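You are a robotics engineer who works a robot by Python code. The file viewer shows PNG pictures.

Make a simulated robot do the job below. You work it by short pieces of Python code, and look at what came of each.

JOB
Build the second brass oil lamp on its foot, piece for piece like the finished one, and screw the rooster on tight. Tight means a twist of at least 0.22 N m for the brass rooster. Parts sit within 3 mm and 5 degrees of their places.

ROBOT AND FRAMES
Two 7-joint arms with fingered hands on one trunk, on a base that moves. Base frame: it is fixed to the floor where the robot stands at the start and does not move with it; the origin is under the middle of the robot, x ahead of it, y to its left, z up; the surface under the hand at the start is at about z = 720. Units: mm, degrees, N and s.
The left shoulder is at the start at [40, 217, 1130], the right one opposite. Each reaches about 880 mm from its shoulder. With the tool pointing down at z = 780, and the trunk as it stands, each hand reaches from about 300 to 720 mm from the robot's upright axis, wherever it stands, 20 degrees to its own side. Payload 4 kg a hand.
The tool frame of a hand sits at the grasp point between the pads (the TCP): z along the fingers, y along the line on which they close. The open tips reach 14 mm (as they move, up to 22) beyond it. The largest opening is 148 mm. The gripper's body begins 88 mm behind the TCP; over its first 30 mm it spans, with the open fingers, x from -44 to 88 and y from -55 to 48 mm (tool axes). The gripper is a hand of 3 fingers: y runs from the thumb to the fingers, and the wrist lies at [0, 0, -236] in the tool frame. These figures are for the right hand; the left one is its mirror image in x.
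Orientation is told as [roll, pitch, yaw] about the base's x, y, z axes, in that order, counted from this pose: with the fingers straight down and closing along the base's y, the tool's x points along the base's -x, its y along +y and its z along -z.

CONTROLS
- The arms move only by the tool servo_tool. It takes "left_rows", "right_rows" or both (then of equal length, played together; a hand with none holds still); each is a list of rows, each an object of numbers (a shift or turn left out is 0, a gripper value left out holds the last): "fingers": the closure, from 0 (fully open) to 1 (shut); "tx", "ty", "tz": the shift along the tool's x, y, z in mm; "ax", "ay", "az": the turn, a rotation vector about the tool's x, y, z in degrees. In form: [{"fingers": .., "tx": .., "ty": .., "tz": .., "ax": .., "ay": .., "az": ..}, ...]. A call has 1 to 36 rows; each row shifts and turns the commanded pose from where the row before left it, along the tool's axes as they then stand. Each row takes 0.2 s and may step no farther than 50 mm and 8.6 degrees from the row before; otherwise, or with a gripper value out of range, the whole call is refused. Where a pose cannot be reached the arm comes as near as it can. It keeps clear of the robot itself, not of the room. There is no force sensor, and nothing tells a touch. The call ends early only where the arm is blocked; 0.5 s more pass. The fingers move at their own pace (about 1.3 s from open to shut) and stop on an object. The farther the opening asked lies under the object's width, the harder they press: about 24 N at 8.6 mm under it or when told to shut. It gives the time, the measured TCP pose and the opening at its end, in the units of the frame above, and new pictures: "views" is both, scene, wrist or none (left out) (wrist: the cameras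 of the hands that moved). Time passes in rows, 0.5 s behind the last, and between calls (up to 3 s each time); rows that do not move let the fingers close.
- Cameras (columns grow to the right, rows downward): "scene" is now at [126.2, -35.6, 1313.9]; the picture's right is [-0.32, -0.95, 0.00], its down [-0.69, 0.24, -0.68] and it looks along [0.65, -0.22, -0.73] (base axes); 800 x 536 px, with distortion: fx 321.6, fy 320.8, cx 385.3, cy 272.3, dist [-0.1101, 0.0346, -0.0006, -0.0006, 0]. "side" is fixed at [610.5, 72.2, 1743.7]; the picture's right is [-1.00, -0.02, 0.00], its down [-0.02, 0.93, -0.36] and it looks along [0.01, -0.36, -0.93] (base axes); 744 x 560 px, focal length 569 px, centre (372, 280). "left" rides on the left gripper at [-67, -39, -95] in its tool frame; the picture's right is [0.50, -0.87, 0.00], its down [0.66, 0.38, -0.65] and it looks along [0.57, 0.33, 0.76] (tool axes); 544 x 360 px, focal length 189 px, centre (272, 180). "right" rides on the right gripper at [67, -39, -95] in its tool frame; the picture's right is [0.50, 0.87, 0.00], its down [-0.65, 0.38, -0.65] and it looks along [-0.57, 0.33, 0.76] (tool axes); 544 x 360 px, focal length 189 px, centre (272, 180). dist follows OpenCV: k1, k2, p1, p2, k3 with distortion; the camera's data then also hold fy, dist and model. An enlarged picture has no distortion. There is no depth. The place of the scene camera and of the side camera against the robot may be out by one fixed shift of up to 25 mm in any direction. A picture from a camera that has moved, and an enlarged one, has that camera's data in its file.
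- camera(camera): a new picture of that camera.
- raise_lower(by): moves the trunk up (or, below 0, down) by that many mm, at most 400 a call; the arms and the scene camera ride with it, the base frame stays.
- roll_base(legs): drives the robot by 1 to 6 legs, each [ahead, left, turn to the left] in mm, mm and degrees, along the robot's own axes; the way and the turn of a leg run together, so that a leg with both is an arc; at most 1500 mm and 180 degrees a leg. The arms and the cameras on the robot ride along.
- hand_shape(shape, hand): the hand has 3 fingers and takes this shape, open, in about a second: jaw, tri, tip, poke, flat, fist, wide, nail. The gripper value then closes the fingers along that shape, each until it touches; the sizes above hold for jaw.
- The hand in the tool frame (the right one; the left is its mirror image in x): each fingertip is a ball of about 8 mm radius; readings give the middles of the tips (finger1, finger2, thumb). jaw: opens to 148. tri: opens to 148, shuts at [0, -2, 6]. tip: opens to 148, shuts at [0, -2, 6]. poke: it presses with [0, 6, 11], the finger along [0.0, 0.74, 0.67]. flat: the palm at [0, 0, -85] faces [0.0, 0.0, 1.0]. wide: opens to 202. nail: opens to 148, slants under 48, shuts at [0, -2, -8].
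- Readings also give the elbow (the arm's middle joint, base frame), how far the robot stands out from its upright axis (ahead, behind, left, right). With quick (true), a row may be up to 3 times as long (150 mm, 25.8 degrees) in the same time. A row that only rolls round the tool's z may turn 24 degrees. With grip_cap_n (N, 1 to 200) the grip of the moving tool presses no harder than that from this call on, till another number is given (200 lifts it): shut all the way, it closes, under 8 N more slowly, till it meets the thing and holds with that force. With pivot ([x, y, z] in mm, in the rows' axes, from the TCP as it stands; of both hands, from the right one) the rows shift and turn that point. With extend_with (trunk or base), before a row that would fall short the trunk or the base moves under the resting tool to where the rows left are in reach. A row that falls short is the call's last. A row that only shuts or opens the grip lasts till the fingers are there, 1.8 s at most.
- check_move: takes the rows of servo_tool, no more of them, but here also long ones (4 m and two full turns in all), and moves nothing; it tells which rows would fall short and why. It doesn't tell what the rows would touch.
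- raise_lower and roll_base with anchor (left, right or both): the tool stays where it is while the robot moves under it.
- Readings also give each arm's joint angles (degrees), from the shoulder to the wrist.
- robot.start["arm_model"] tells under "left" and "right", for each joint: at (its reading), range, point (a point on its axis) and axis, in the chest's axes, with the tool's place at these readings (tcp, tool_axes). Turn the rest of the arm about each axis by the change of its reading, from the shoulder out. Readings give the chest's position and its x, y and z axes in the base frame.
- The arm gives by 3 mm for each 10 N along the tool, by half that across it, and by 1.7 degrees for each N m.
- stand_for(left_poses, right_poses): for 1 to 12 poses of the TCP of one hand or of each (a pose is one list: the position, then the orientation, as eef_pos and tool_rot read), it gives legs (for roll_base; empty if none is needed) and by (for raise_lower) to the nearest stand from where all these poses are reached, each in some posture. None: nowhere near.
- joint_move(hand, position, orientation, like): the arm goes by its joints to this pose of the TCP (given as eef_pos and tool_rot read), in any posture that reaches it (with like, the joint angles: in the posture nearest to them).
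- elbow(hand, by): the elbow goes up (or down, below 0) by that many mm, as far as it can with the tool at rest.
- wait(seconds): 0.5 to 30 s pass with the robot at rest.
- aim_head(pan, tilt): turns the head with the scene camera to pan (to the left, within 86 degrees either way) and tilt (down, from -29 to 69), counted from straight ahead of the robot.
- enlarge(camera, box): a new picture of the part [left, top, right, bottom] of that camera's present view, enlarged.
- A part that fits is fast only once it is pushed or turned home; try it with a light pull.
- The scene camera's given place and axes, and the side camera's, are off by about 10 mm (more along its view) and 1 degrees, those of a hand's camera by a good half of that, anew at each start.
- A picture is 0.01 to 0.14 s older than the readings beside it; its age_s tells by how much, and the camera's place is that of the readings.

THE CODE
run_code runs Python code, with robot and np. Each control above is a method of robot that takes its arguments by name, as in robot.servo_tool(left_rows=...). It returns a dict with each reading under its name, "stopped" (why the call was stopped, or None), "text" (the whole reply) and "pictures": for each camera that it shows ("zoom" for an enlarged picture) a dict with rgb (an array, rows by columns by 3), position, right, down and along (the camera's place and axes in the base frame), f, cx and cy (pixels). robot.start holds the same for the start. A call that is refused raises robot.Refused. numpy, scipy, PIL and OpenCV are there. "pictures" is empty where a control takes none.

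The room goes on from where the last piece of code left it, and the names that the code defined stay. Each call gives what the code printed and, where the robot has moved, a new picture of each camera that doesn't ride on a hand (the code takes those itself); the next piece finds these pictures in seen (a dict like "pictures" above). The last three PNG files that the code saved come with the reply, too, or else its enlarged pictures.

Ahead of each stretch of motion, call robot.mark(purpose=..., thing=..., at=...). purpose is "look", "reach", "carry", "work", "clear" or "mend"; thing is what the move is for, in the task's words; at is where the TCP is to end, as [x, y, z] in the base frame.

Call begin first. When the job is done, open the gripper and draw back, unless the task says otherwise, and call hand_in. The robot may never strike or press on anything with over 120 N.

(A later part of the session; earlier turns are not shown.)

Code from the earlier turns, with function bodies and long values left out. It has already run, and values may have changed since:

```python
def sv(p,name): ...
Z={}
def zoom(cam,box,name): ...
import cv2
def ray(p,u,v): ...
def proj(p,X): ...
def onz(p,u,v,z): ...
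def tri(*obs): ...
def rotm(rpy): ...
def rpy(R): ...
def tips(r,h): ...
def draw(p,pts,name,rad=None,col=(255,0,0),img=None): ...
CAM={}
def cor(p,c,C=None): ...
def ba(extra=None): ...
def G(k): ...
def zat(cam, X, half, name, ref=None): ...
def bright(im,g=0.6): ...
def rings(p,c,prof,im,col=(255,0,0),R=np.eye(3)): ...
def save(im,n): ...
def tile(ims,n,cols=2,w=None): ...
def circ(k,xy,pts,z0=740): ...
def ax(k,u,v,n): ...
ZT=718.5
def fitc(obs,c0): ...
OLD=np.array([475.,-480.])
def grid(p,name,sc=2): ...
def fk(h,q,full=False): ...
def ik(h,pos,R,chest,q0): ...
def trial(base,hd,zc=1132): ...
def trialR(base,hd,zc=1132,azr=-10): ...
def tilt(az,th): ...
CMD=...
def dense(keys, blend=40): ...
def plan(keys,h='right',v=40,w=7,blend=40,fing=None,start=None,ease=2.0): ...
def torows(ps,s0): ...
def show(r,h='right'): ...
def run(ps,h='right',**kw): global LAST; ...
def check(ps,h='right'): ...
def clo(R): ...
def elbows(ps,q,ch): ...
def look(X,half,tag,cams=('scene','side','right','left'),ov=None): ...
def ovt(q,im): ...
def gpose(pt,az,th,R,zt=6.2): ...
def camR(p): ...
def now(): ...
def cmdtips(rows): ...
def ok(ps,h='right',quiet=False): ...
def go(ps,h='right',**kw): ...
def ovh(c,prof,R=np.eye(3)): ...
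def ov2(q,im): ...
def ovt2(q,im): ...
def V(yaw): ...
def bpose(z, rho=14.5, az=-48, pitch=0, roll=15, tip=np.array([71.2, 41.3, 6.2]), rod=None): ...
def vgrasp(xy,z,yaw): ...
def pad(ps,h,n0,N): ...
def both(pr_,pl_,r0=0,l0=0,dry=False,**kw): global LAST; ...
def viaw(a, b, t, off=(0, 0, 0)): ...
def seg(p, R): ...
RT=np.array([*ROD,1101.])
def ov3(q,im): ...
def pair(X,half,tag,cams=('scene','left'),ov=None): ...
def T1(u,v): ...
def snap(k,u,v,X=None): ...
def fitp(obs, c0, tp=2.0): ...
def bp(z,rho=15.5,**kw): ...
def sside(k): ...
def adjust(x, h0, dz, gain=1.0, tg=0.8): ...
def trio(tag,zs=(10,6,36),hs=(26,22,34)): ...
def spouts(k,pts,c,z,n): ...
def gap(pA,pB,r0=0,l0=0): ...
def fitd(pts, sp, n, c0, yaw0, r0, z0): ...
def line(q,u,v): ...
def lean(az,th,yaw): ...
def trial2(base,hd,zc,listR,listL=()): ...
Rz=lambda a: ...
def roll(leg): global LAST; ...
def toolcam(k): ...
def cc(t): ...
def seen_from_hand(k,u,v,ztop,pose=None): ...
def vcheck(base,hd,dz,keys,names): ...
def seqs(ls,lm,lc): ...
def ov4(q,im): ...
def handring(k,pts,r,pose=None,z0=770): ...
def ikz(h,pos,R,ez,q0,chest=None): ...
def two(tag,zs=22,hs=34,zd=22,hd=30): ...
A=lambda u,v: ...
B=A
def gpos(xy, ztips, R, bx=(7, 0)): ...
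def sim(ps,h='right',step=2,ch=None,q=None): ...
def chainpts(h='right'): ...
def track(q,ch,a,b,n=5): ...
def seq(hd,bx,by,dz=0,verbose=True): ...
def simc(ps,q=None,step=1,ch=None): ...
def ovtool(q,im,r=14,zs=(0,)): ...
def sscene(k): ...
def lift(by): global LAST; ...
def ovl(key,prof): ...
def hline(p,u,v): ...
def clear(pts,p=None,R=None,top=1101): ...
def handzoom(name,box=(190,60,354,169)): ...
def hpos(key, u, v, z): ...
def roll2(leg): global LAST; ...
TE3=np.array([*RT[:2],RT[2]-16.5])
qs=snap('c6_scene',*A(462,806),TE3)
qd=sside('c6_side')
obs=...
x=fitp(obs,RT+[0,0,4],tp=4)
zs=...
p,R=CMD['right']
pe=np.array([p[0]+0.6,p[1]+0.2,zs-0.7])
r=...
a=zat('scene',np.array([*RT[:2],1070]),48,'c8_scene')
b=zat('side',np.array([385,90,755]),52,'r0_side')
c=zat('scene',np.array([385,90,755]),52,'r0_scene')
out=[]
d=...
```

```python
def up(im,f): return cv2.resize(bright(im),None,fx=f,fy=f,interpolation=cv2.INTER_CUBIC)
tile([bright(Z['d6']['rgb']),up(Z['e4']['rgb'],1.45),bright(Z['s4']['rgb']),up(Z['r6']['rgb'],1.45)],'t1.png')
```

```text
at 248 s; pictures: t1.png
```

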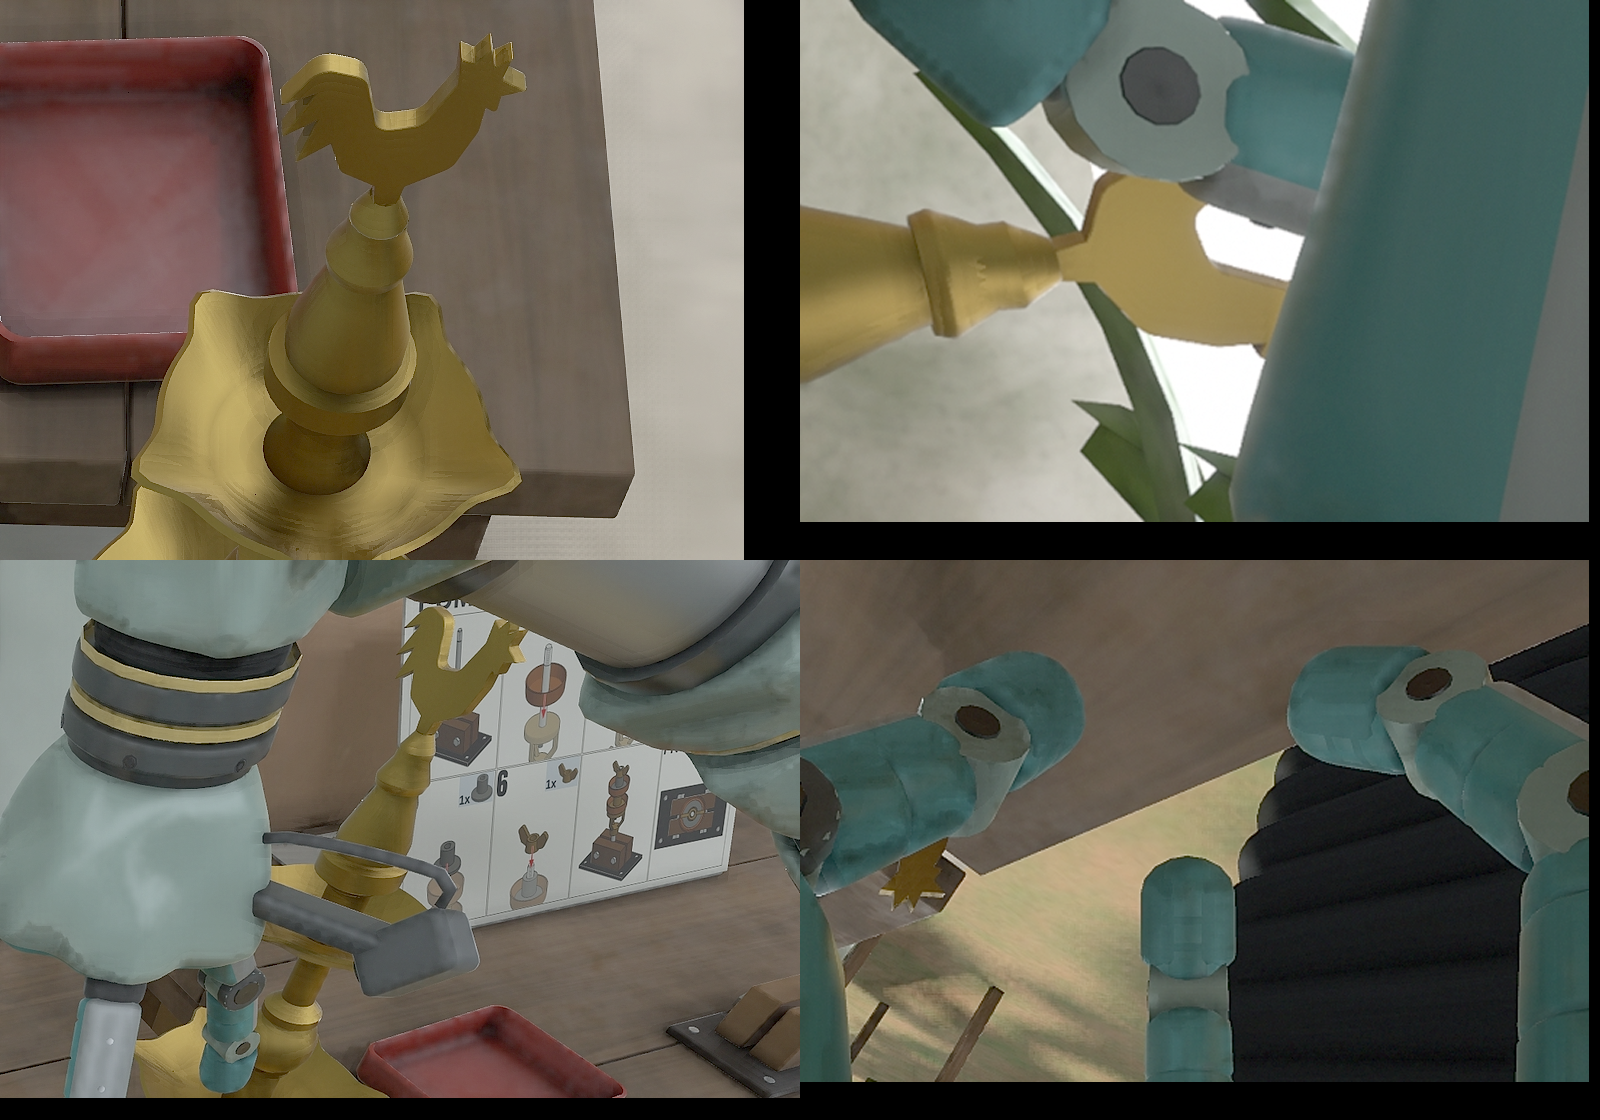

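```python
print(OLD)
qd=G('d6'); qs=G('s4')
for nm,a,b in [('tailtip',(281,100),(412,630-560)),('feather',(298,160),(399,671-560)),('beak',(526,88),(524,660-560)),('stem',(388,204),(427,736-560)),('saddle',(378,129),(445,678-560))]:
    print(nm,tri((qd,*a),(qs,*b)))
# loose one
qd=G('r0_side'); qs=G('r0_scene')
print('base',onz(qd,1140-800,116,ZT+2).round(1),onz(qs,558,929-560,ZT+2).round(1))
print('tail',tri((qd,1040-800,148),(qs,463,693-560)),'beak',tri((qd,1371-800,91),(qs,584,984-560)))
print('tail top',tri((qd,1160-800,131),(qs,514,818-560)))
```

```text
[ 475. -480.]
tailtip (array([ 505.9, -480.4, 1146.4]), [0.6, 0.6])
feather (array([ 499.3, -475.4, 1131.3]), [0.9, 0.9])
beak (array([ 446.1, -478. , 1154.3]), [0.8, 0.8])
stem (array([ 472.5, -478.5, 1112. ]), [0.7, 0.7])
saddle (array([ 479.4, -481.7, 1135. ]), [0.3, 0.3])
base [380.6  61.8 720.5] [383.8  60.6 720.5]
tail (array([414.2,  66.9, 783. ]), [0.6, 0.6]) beak (array([354.9,  55.9, 789.6]), [0.9, 0.9])
tail top (array([390.5,  63. , 776.1]), [1.2, 1.2])
at 248 s; pictures: none, as the robot has not moved
```

```python
def rectify(q,c,az,off=0,s=7,W=50,z0=-5,z1=90):
    e=np.array([np.cos(np.radians(az)),np.sin(np.radians(az)),0]); n=np.array([-e[1],e[0],0])
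    U,Vv=np.meshgrid(np.arange(-W,W,1/s),np.arange(z1,z0,-1/s)); X=np.array(c)+U[...,None]*e+Vv[...,None]*np.array([0,0,1.])+off*n
    uv=proj(q,X.reshape(-1,3)).reshape(*U.shape,2).astype(np.float32); im=cv2.remap(bright(q['rgb']),uv[...,0],uv[...,1],cv2.INTER_CUBIC)
    for u in range(-W,W+1,10): cv2.line(im,(int((u+W)*s),0),(int((u+W)*s),im.shape[0]),(0,0,255) if u==0 else (90,90,200),1)
    for z in range(0,z1,10): cv2.line(im,(0,int((z1-z)*s)),(im.shape[1],int((z1-z)*s)),(90,90,200),1); cv2.putText(im,str(z),(2,int((z1-z)*s)-2),0,0.5,(255,0,0),1)
    return im
qd=G('d6'); base=onz(qd,368,262,1088.5+2); print(base)
im1=rectify(qd,[474.5,-481.5,1088.5],-2,off=3.0)
q=G('g1'); im2=draw(q,np.array([[380.6,61.8,720.5],[414.2,66.9,783],[354.9,55.9,789.6]]),None,img=bright(q['rgb']))
tile([im1,im2],'t1.png')
```

```text
[ 474.17005556 -477.07654739 1090.5       ]
at 248 s; pictures: t1.png
```

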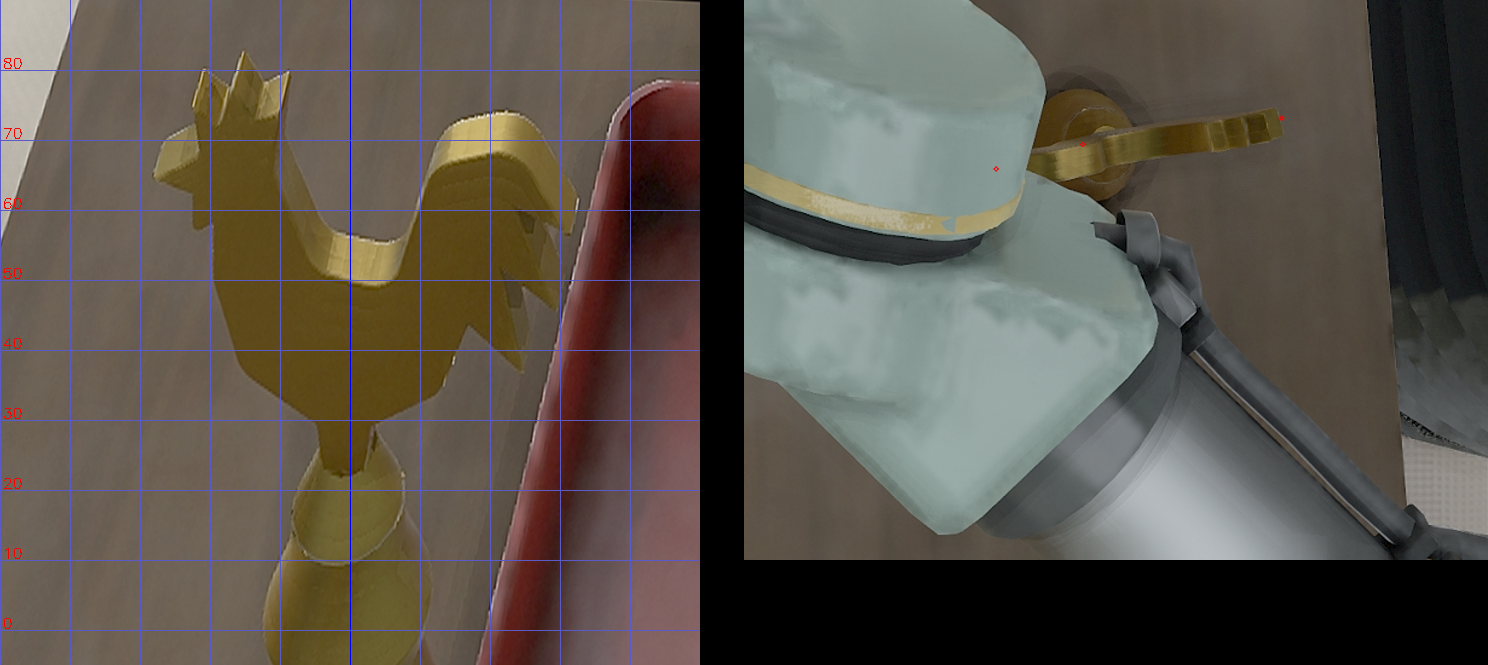

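```python
qd=G('r0_side')
E=[onz(qd,u-800,v,ZT+h) for u,v,h in [(1075,127,68),(1075,164,68),(1335,82,76),(1335,116,76)]]
tl=(E[0]+E[1])/2; hdp=(E[2]+E[3])/2; print(tl.round(1),hdp.round(1),'az',np.degrees(np.arctan2(*(tl-hdp)[[1,0]])).round(1),'thick',np.linalg.norm(E[0]-E[1]).round(1),np.linalg.norm(E[2]-E[3]).round(1))
ROO=np.array([380.6,61.8]); yaw=189.5; RL=V(yaw)
gp=np.array([ROO[0]+3,ROO[1],ZT+48+3])-RL@[0,-3.5,0]; print(gp)
p,R=CMD['right']
keys=[(np.array([560,-150,1140.]),V(60)),(np.array([490,20,1020.]),V(125)),(gp+[35,6,120],V(175)),(gp+[0,0,48],RL)]
ps=plan(keys,v=[32,34,30,18],w=8,blend=50,fing=clo(28)); print(len(ps),ok(ps+[(gp,RL,None)])); simc(ps+[(gp,RL,None)],step=2)
```

```text
[408.5  66.9 786.5] [362.9  58.3 794.5] az 10.7 thick 6.3 5.7
[384.17766662  58.34800039 769.5       ]
every row is in reach
28 True
rod [205 202 195 187 172 149 120  95  79  68  64  65  61  53  42  42] 
old 44 err 0 q [  59.   40. -105.  126. -158.   93.   -9.] elb [ 490. -188. 1082.]
at 248 s; pictures: scene, side
```

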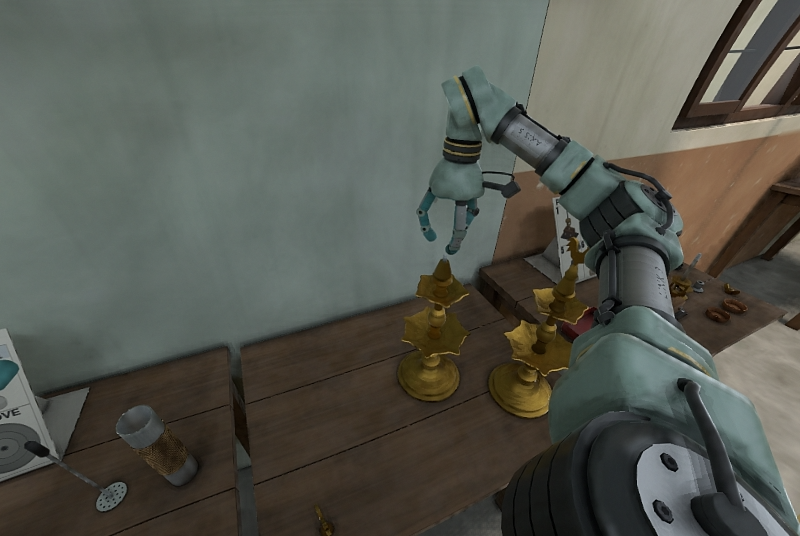

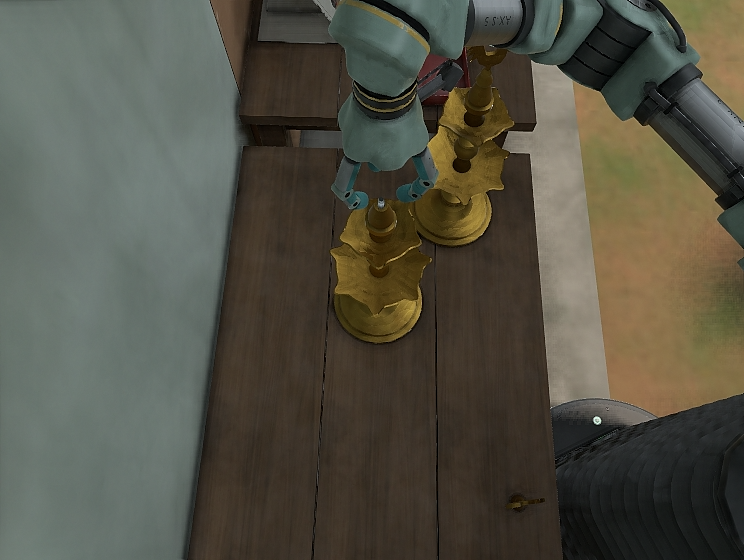

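```python
yaw=190.6; RL=V(yaw); gp=np.array([ROO[0]+3,ROO[1],ZT+48+3])-RL@[0,-3.5,0]
keys=[(np.array([560,-150,1140.]),V(60)),(np.array([490,20,1020.]),V(125)),(gp+[35,6,120],V(175)),(gp+[0,0,48],RL)]
ps=plan(keys,v=[32,34,30,18],w=8,blend=50)
robot.mark(purpose='reach',thing='brass rooster',at=[float(v) for v in gp.round(0)])
r=go(ps,views='none'); print(clear(chainpts()))
a=zat('right',np.array([*ROO,770]),62,'r1_right'); save(up(a['rgb'],2),'a.png')
b=zat('scene',np.array([*ROO,775]),62,'r1_scene'); c=zat('side',np.array([*ROO,775]),62,'r1_side'); tile([bright(b['rgb']),bright(c['rgb'])],'t1.png')
```

```text
t 255.3 stopped None pos [383.1  59.7 815.5] err [-1.1  1.3 -2. ] roterr [ 0.49  0.09 -0.3 ] open 42.8
  tips [[24.1, 15.0, 4.9], [-24.3, 15.0, 6.1], [0.0, -29.0, 6.1]] q [65.4, 40.8, -105.4, 132.5, -154.9, 96.5, -7.8] elbow [502.6, -186.8, 1110.4] chest [48.7, 82.0, 1244.0]
[55, 176]
at 255 s; pictures: scene, side, a.png, t1.png
```

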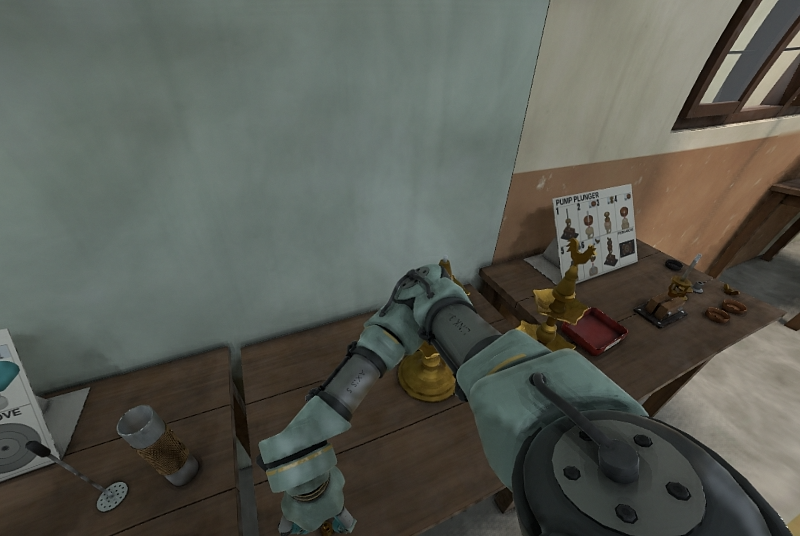

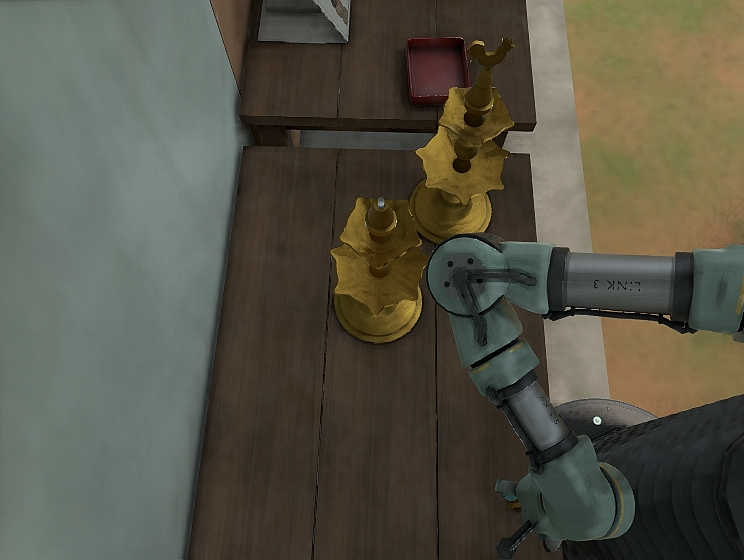

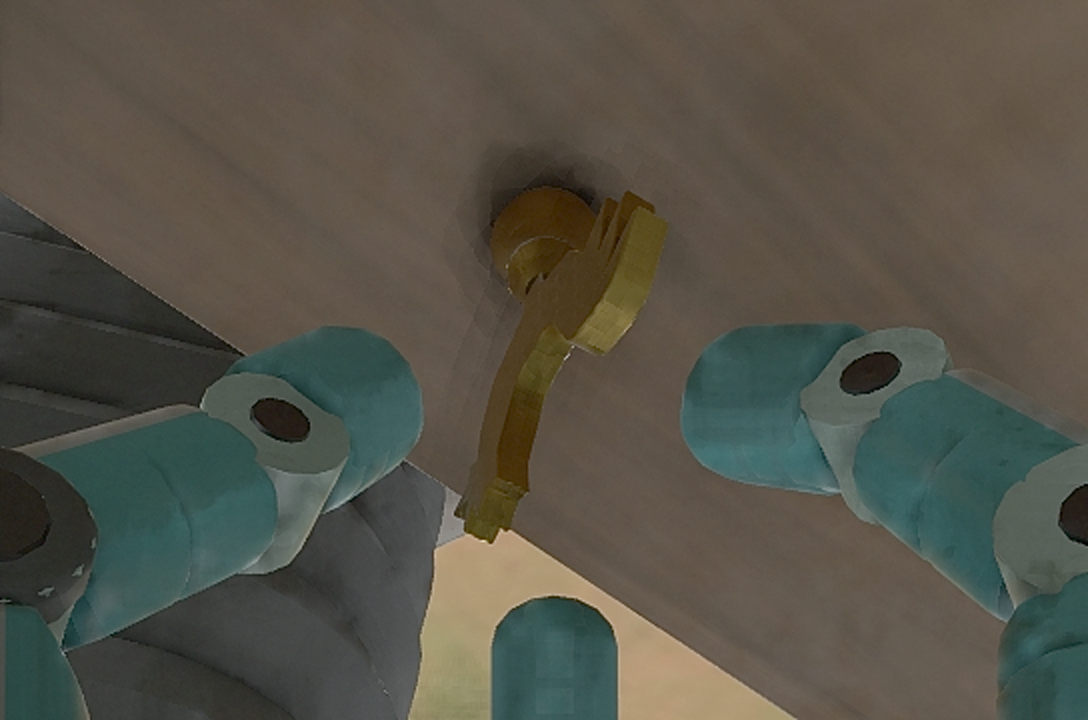

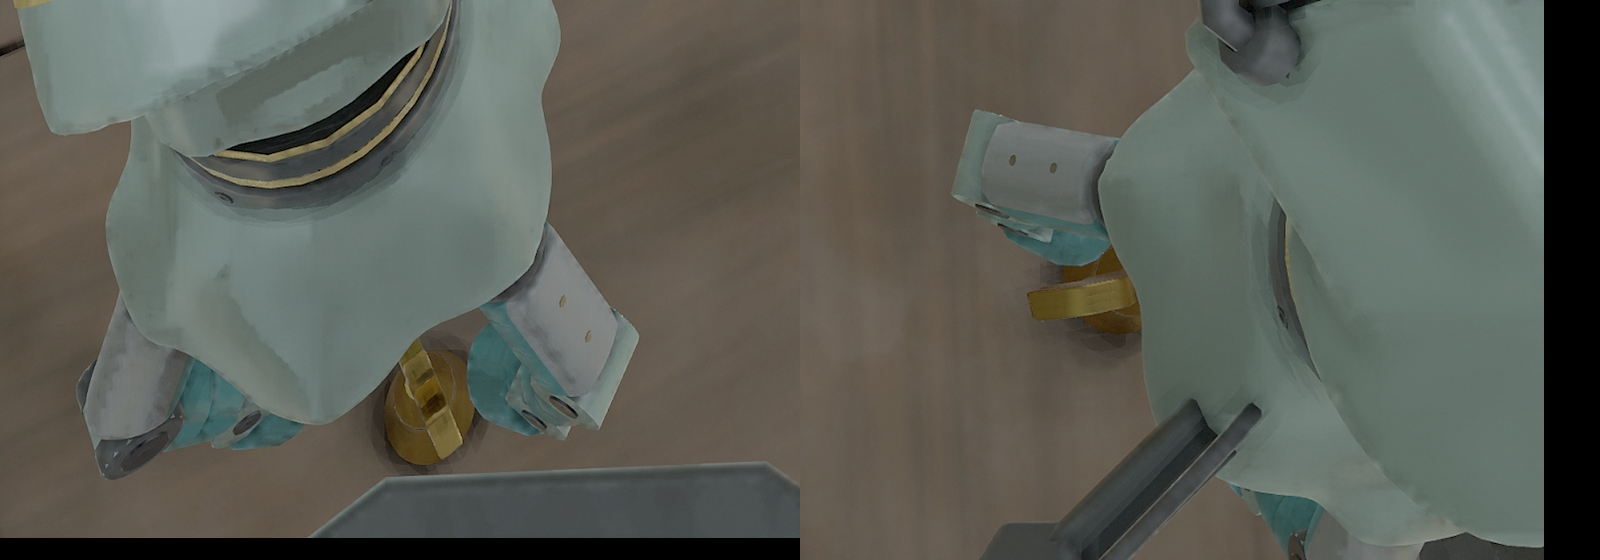

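```python
OP=np.array([(325,472),(320,425),(240,363),(213,270),(213,228),(195,224),(193,192),(154,175),(197,158),(193,105),(215,125),(232,92),(248,118),(276,110),(272,150),(280,205),(305,255),(330,280),(380,286),(402,272),(425,185),(455,157),(495,150),(535,175),(559,233),(515,205),(535,290),(497,255),(521,372),(468,325),(440,392),(373,425),(362,472)],float)
OUT=np.stack([(OP[:,0]-350)/7+1,90-OP[:,1]/7],1)
NUT=[(0,11.5),(3,12),(17,8)]
def drawroo(q,im,c,az,Rm=np.eye(3),s=1,col=(255,0,0),faces=(-3,3)):
    q=dict(q); M=Rm@Rz(az)
    for y in faces:
        X=np.array(c)+np.stack([OUT[:,0],y+0*OUT[:,0],OUT[:,1]],1)@M.T; uv=(proj(q,X)+0.5)*s-0.5; cv2.polylines(im,[(uv*16).astype(np.int32)],True,col,1,cv2.LINE_AA,4)
    a=np.linspace(0,2*np.pi,49)
    for z,r_ in NUT:
        X=np.array(c)+np.stack([r_*np.cos(a),r_*np.sin(a),z+0*a],1)@M.T; uv=(proj(q,X)+0.5)*s-0.5; cv2.polylines(im,[(uv*16).astype(np.int32)],True,col,1,cv2.LINE_AA,4)
    return im
def cmdcam(k,pose=None):
    p,R=CMD['right'] if pose is None else pose; q=toolcam(k); q['position']=p+R@q['position']
    for a in ('right','down','along'): q[a]=R@q[a]
    return q
qh=cmdcam('r1_right')
print('base',onz(qh,545/2,237/2,721.5).round(1),onz(qh,545/2,237/2,723.5).round(1))
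print('tail',onz(qh,590/2,347/2,720+65).round(1),'comb',onz(qh,479/2,538/2,720+75).round(1))
c=onz(qh,545/2,237/2,722.5)-[0,0,3]
save(drawroo(qh,up(Z['r1_right']['rgb'],2),c,10.6,s=2),'a.png')
```

```text
base [382.9  58.5 721.5] [383.5  59.  723.5]
tail [394.4  59.4 785. ] comb [360.7  53.8 795. ]
at 255 s; pictures: a.png
```

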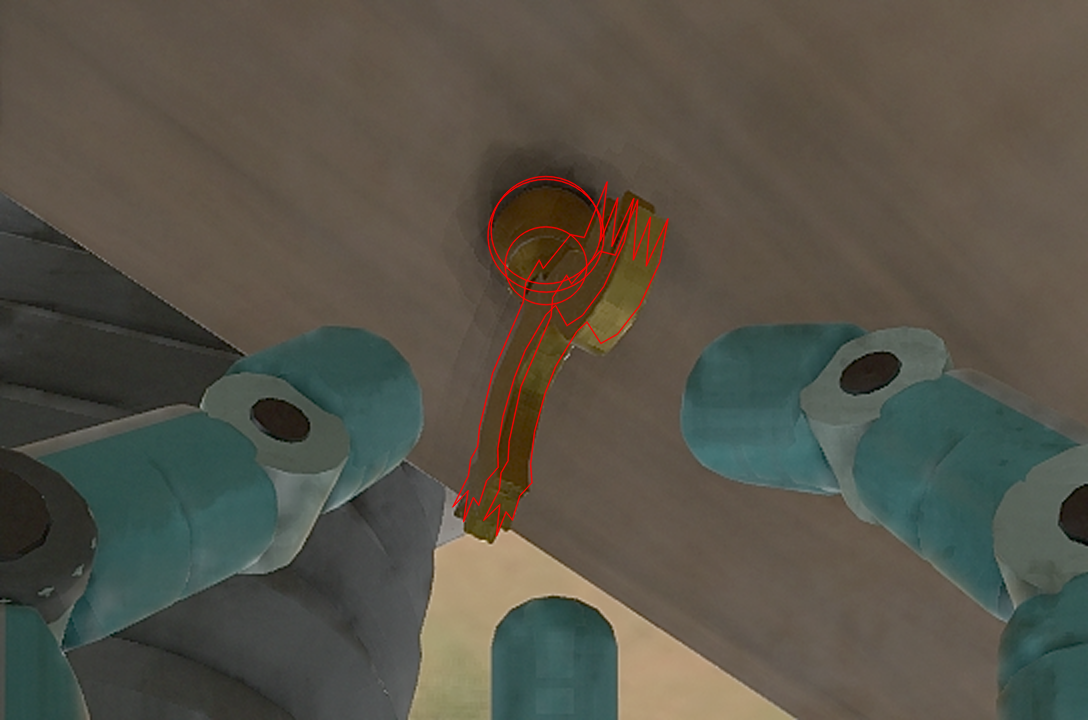

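```python
c=onz(qh,545/2,244/2,724.2); print(c); c[2]=721.5
gp=np.array([c[0],c[1],770.])-RL@[0,-3.7,0]; print(gp)
ps=plan([(gp+[0,0,30],RL),(gp,RL)],v=[9,10],blend=8,fing=([0,1,2],[clo(29),clo(29),clo(23)]))
r=go(ps,views='none'); print(clear(chainpts()))
a=zat('right',np.array([*ROO,765]),52,'r2_right'); qh=cmdcam('r2_right')
im=up(a['rgb'],2); save(im,'b.png'); save(drawroo(qh,im.copy(),c,10.6,s=2),'a.png')
```

```text
[382.5922467   58.27492913 724.2       ]
[383.27286669  54.63806834 770.        ]
t 257.2 stopped None pos [381.4  56.9 767.1] err [-1.9  2.3 -2.9] roterr [ 0.49  0.09 -0.3 ] open 31.3
  tips [[18.8, 11.7, 4.7], [-20.1, 11.5, 4.9], [0.7, -22.8, 5.2]] q [59.8, 40.3, -106.9, 126.3, -158.6, 91.2, -8.2] elbow [489.0, -189.9, 1084.4] chest [48.6, 82.0, 1244.0]
[44, 165]
at 257 s; pictures: scene, side, b.png, a.png
```

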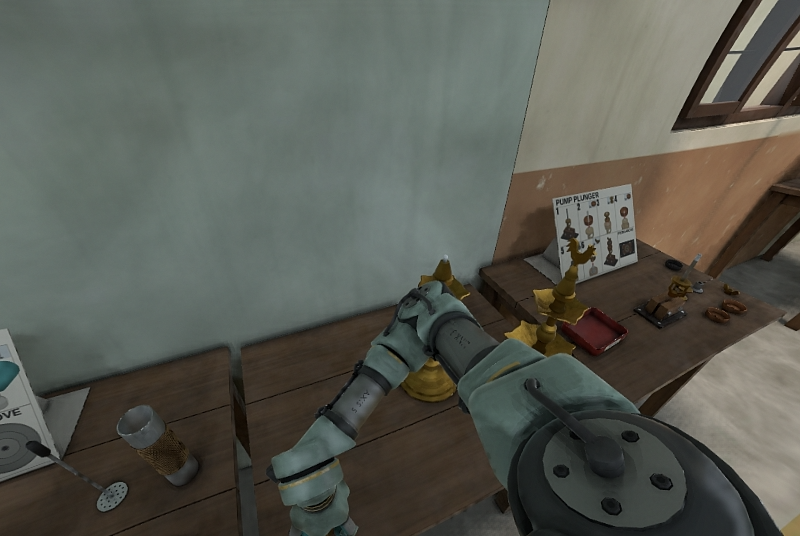

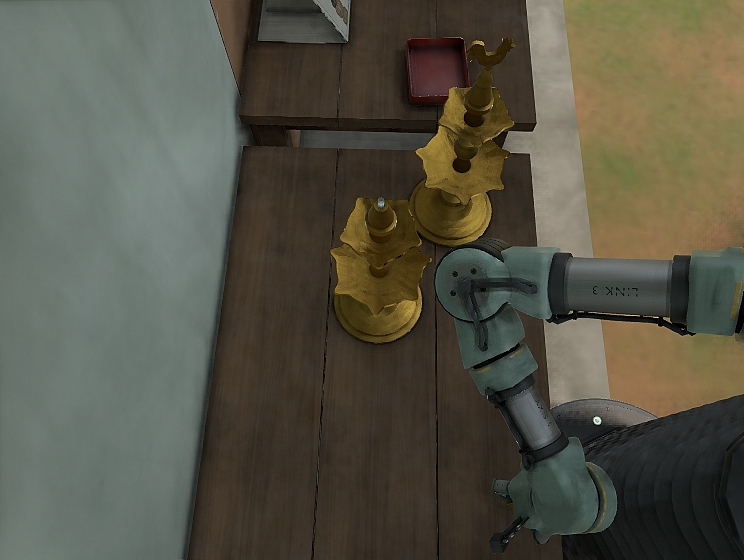

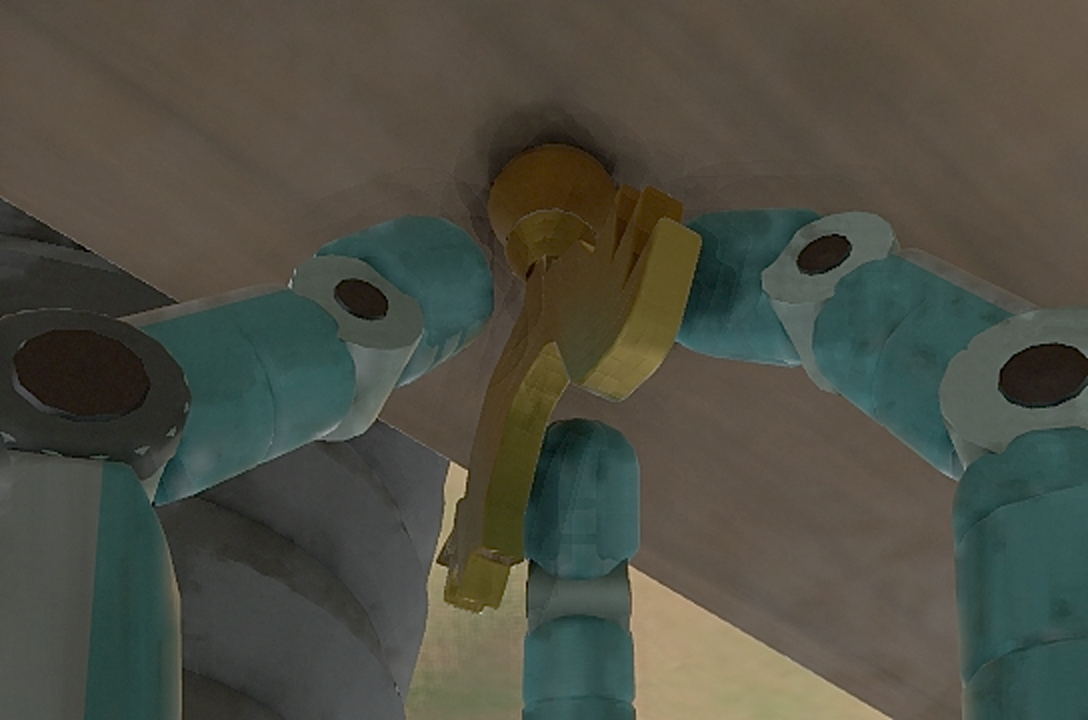

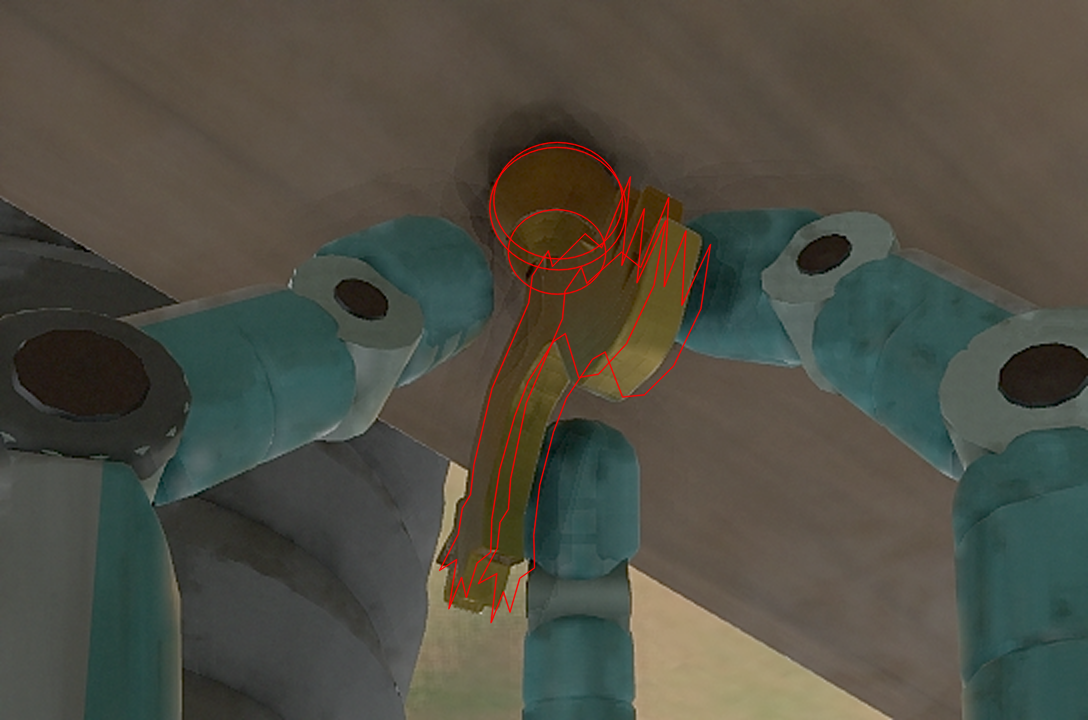

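```python
r=go([(gp,RL,1.0),(gp,RL,None),(gp,RL,None)],views='none',grip_cap_n=6)
a=zat('right',np.array([*ROO,765]),52,'r3_right'); qh=cmdcam('r3_right')
save(drawroo(qh,up(a['rgb'],2),c,10.6,s=2),'a.png')
```

```text
t 259.3 stopped None pos [381.3  56.7 766.7] err [-2.   2.1 -3.3] roterr [ 0.47  0.19 -0.3 ] open 9.0
  tips [[8.4, 6.1, 3.2], [-6.5, 4.3, 4.3], [-0.5, -13.0, 6.1]] q [59.7, 40.3, -107.0, 126.3, -158.6, 91.2, -8.2] elbow [490.9, -188.3, 1085.0] chest [48.7, 82.0, 1244.0]
at 259 s; pictures: scene, side, a.png
```

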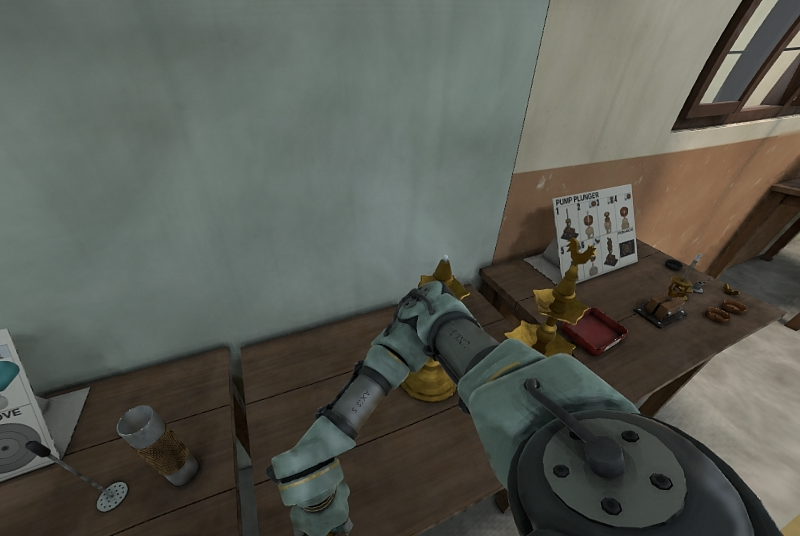

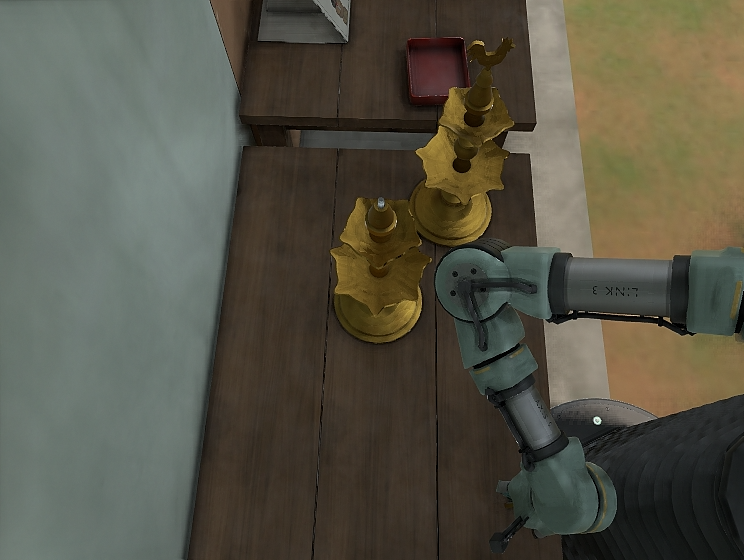

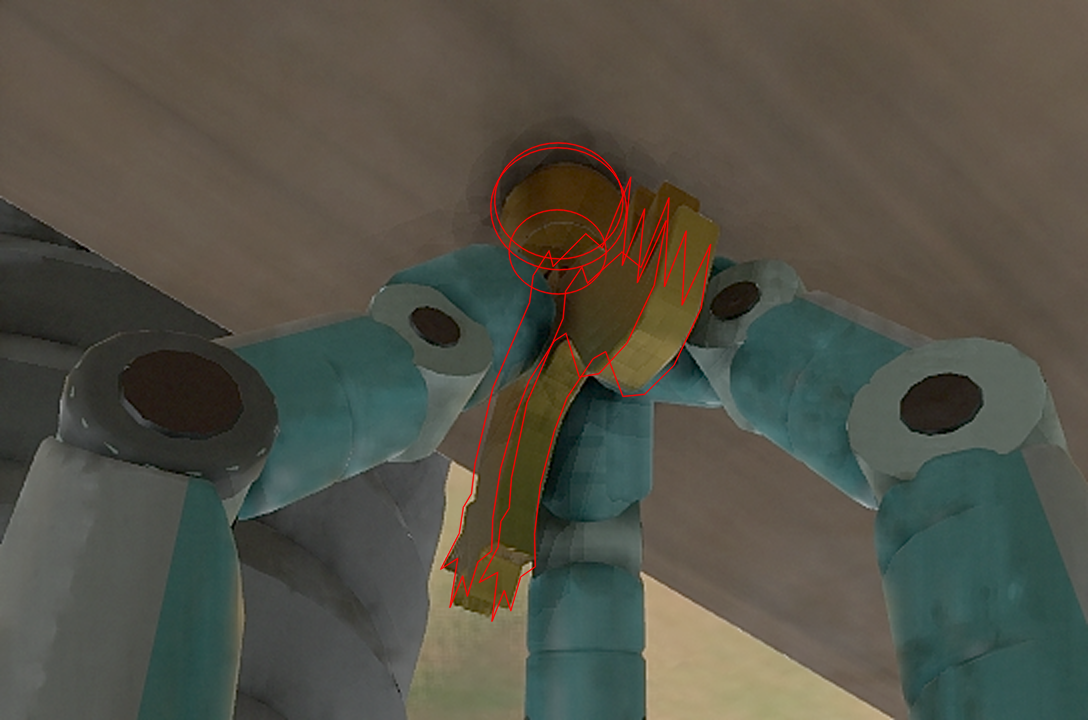

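```python
robot.mark(purpose='carry',thing='brass rooster',at=[617,-284,1165])
r=go([(gp,RL,1.0),(gp,RL,None)]+plan([(gp+[4,0,25],RL)],v=9),views='none',grip_cap_n=18)
a=zat('right',np.array([*ROO,765])+[4,0,25],52,'r4_right'); qh=cmdcam('r4_right')
im=up(a['rgb'],2); save(im,'b.png'); save(drawroo(qh,im.copy(),c+[4,0,25],10.6,s=2),'a.png')
```

```text
t 261.2 stopped None pos [387.   55.6 793.1] err [-0.3  1.  -1.9] roterr [ 0.47  0.19 -0.3 ] open 8.3
  tips [[6.2, 4.4, 3.6], [-4.6, 5.3, 4.0], [0.4, -11.9, 4.4]] q [62.8, 41.3, -106.0, 129.5, -156.3, 93.6, -8.8] elbow [496.9, -189.4, 1099.4] chest [48.7, 82.0, 1244.0]
at 261 s; pictures: scene, side, b.png, a.png
```

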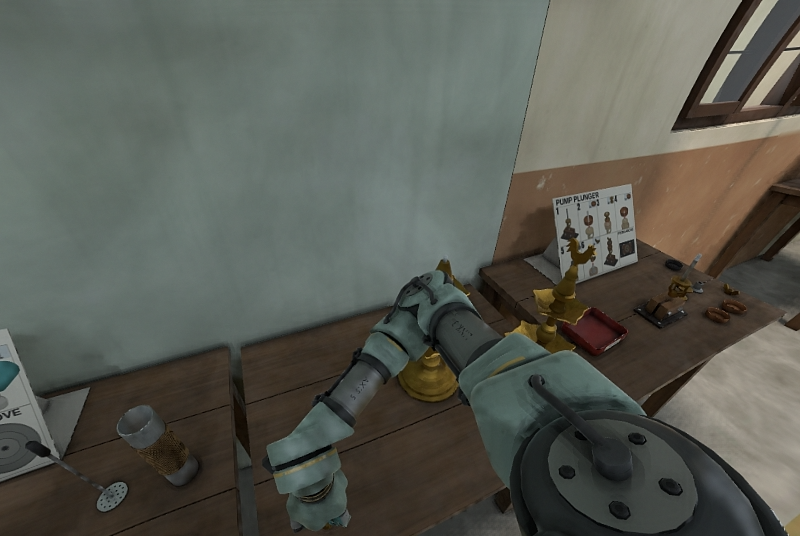

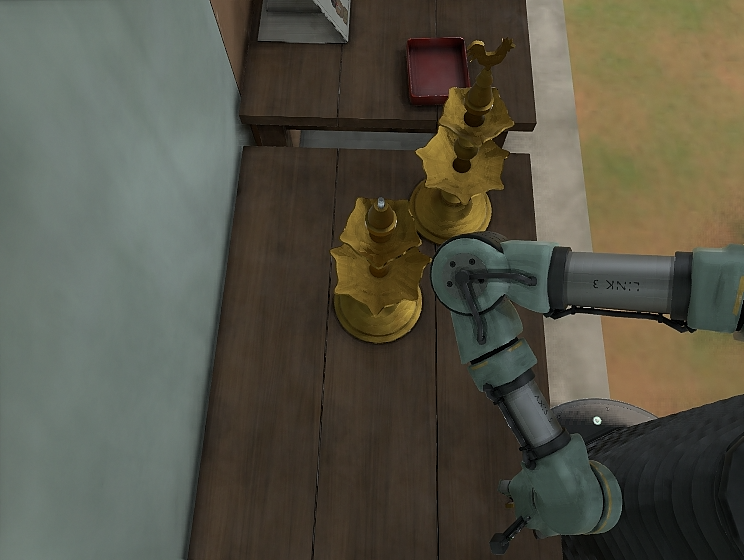

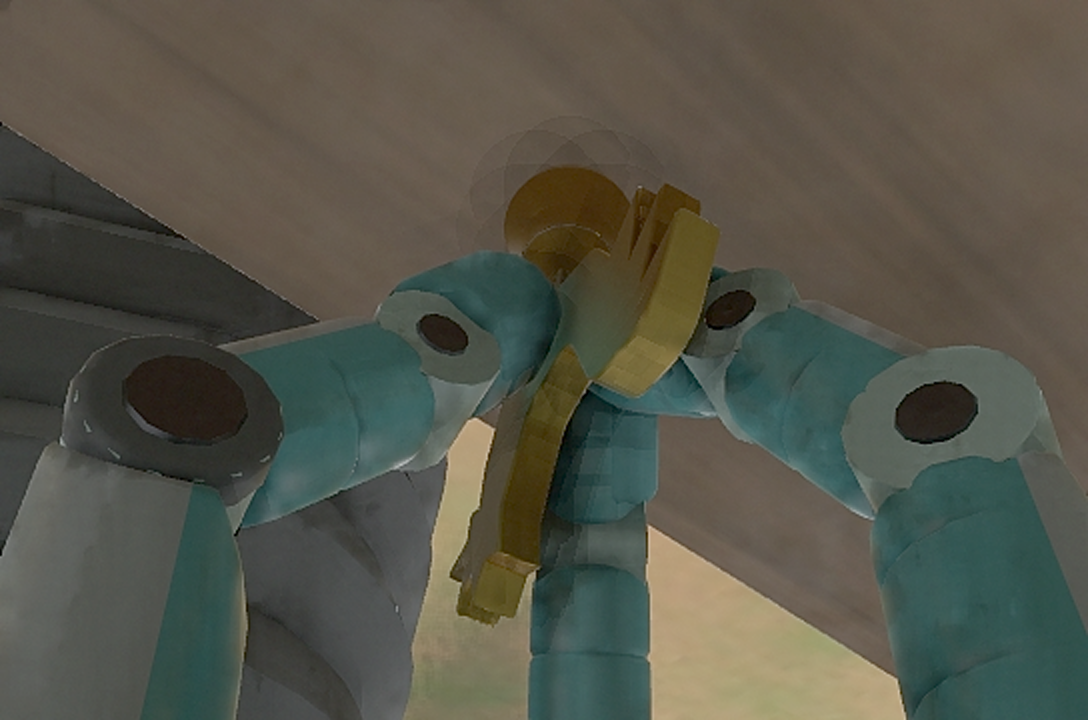

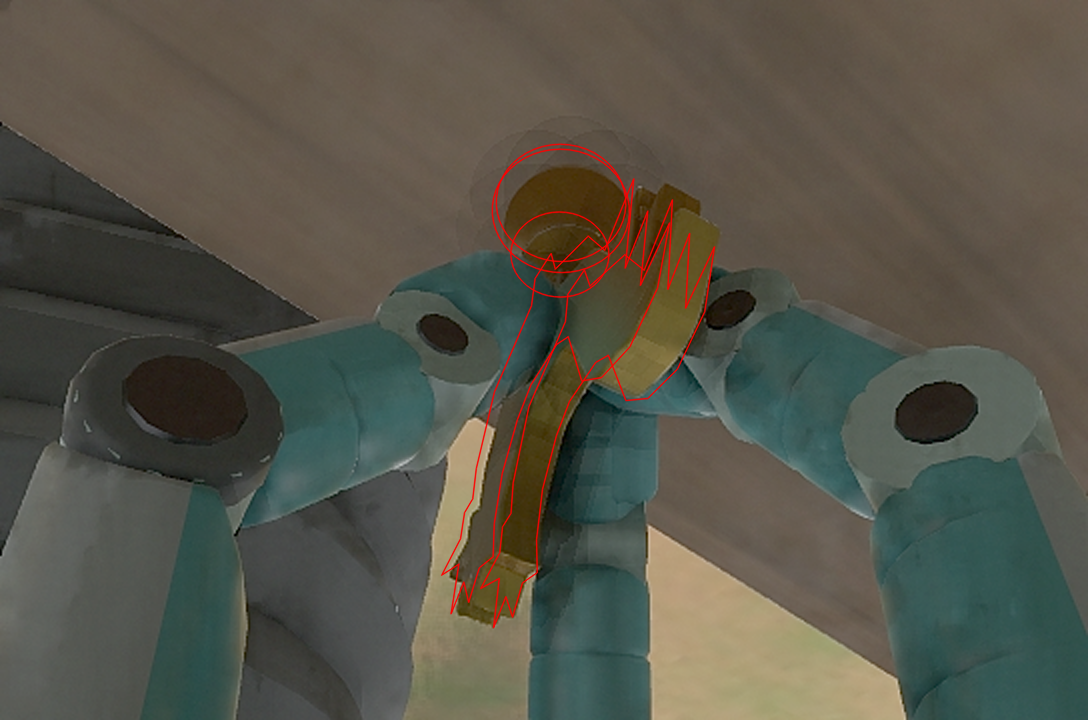

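```python
Rs=V(214); tgt=np.array([RT[0]+3.5,RT[1]-0.5,1167.])-Rs@[-2,-1,0]
keys=[(gp+[38,4,120],V(193)),(np.array([490,15,1030.]),V(198)),(np.array([562,-150,1175.]),V(207)),(tgt+[-8,20,16],Rs),(tgt,Rs)]
ps=plan(keys,v=[22,32,34,30,12],blend=50); print(len(ps)); simc(ps,step=2)
r=go(ps,views='none'); print(r['right joints allow a turn about the tool\'s z of'])
def three(tag,z=32,h=58):
    a=zat('scene',RT+[0,0,z],h,tag+'_scene'); b=zat('side',RT+[0,0,z],h*0.8,tag+'_side'); c_=zat('right',RT+[0,0,z*0.6],h*0.7,tag+'_right')
    save(up(a['rgb'][:,150:650],2),'a.png'); save(up(b['rgb'][:,150:600],2),'b.png'); save(up(c_['rgb'],2),'c.png')
three('r5',40,60)
```

```text
26
rod [ 51  64  67  78 100 129 161 192 217 231 236 238 232 231] 
old 76 err 0 q [ 140.   80. -119.   87. -140.  144. -150.] elb [ 383. -393. 1300.]
t 267.5 stopped None pos [ 617.6 -285.9 1161.4] err [-1.7 -1.  -5.6] roterr [ 0.36  0.36 -0.4 ] open 8.3
  tips [[6.2, 4.4, 3.6], [-4.6, 5.3, 4.0], [0.4, -11.9, 4.4]] q [137.1, 81.3, -115.5, 88.8, -140.8, 144.6, -149.2] elbow [377.6, -397.8, 1291.4] chest [49.0, 81.2, 1242.7]
[300.0, -30.0]
at 268 s; pictures: scene, side, a.png, b.png, c.png
```

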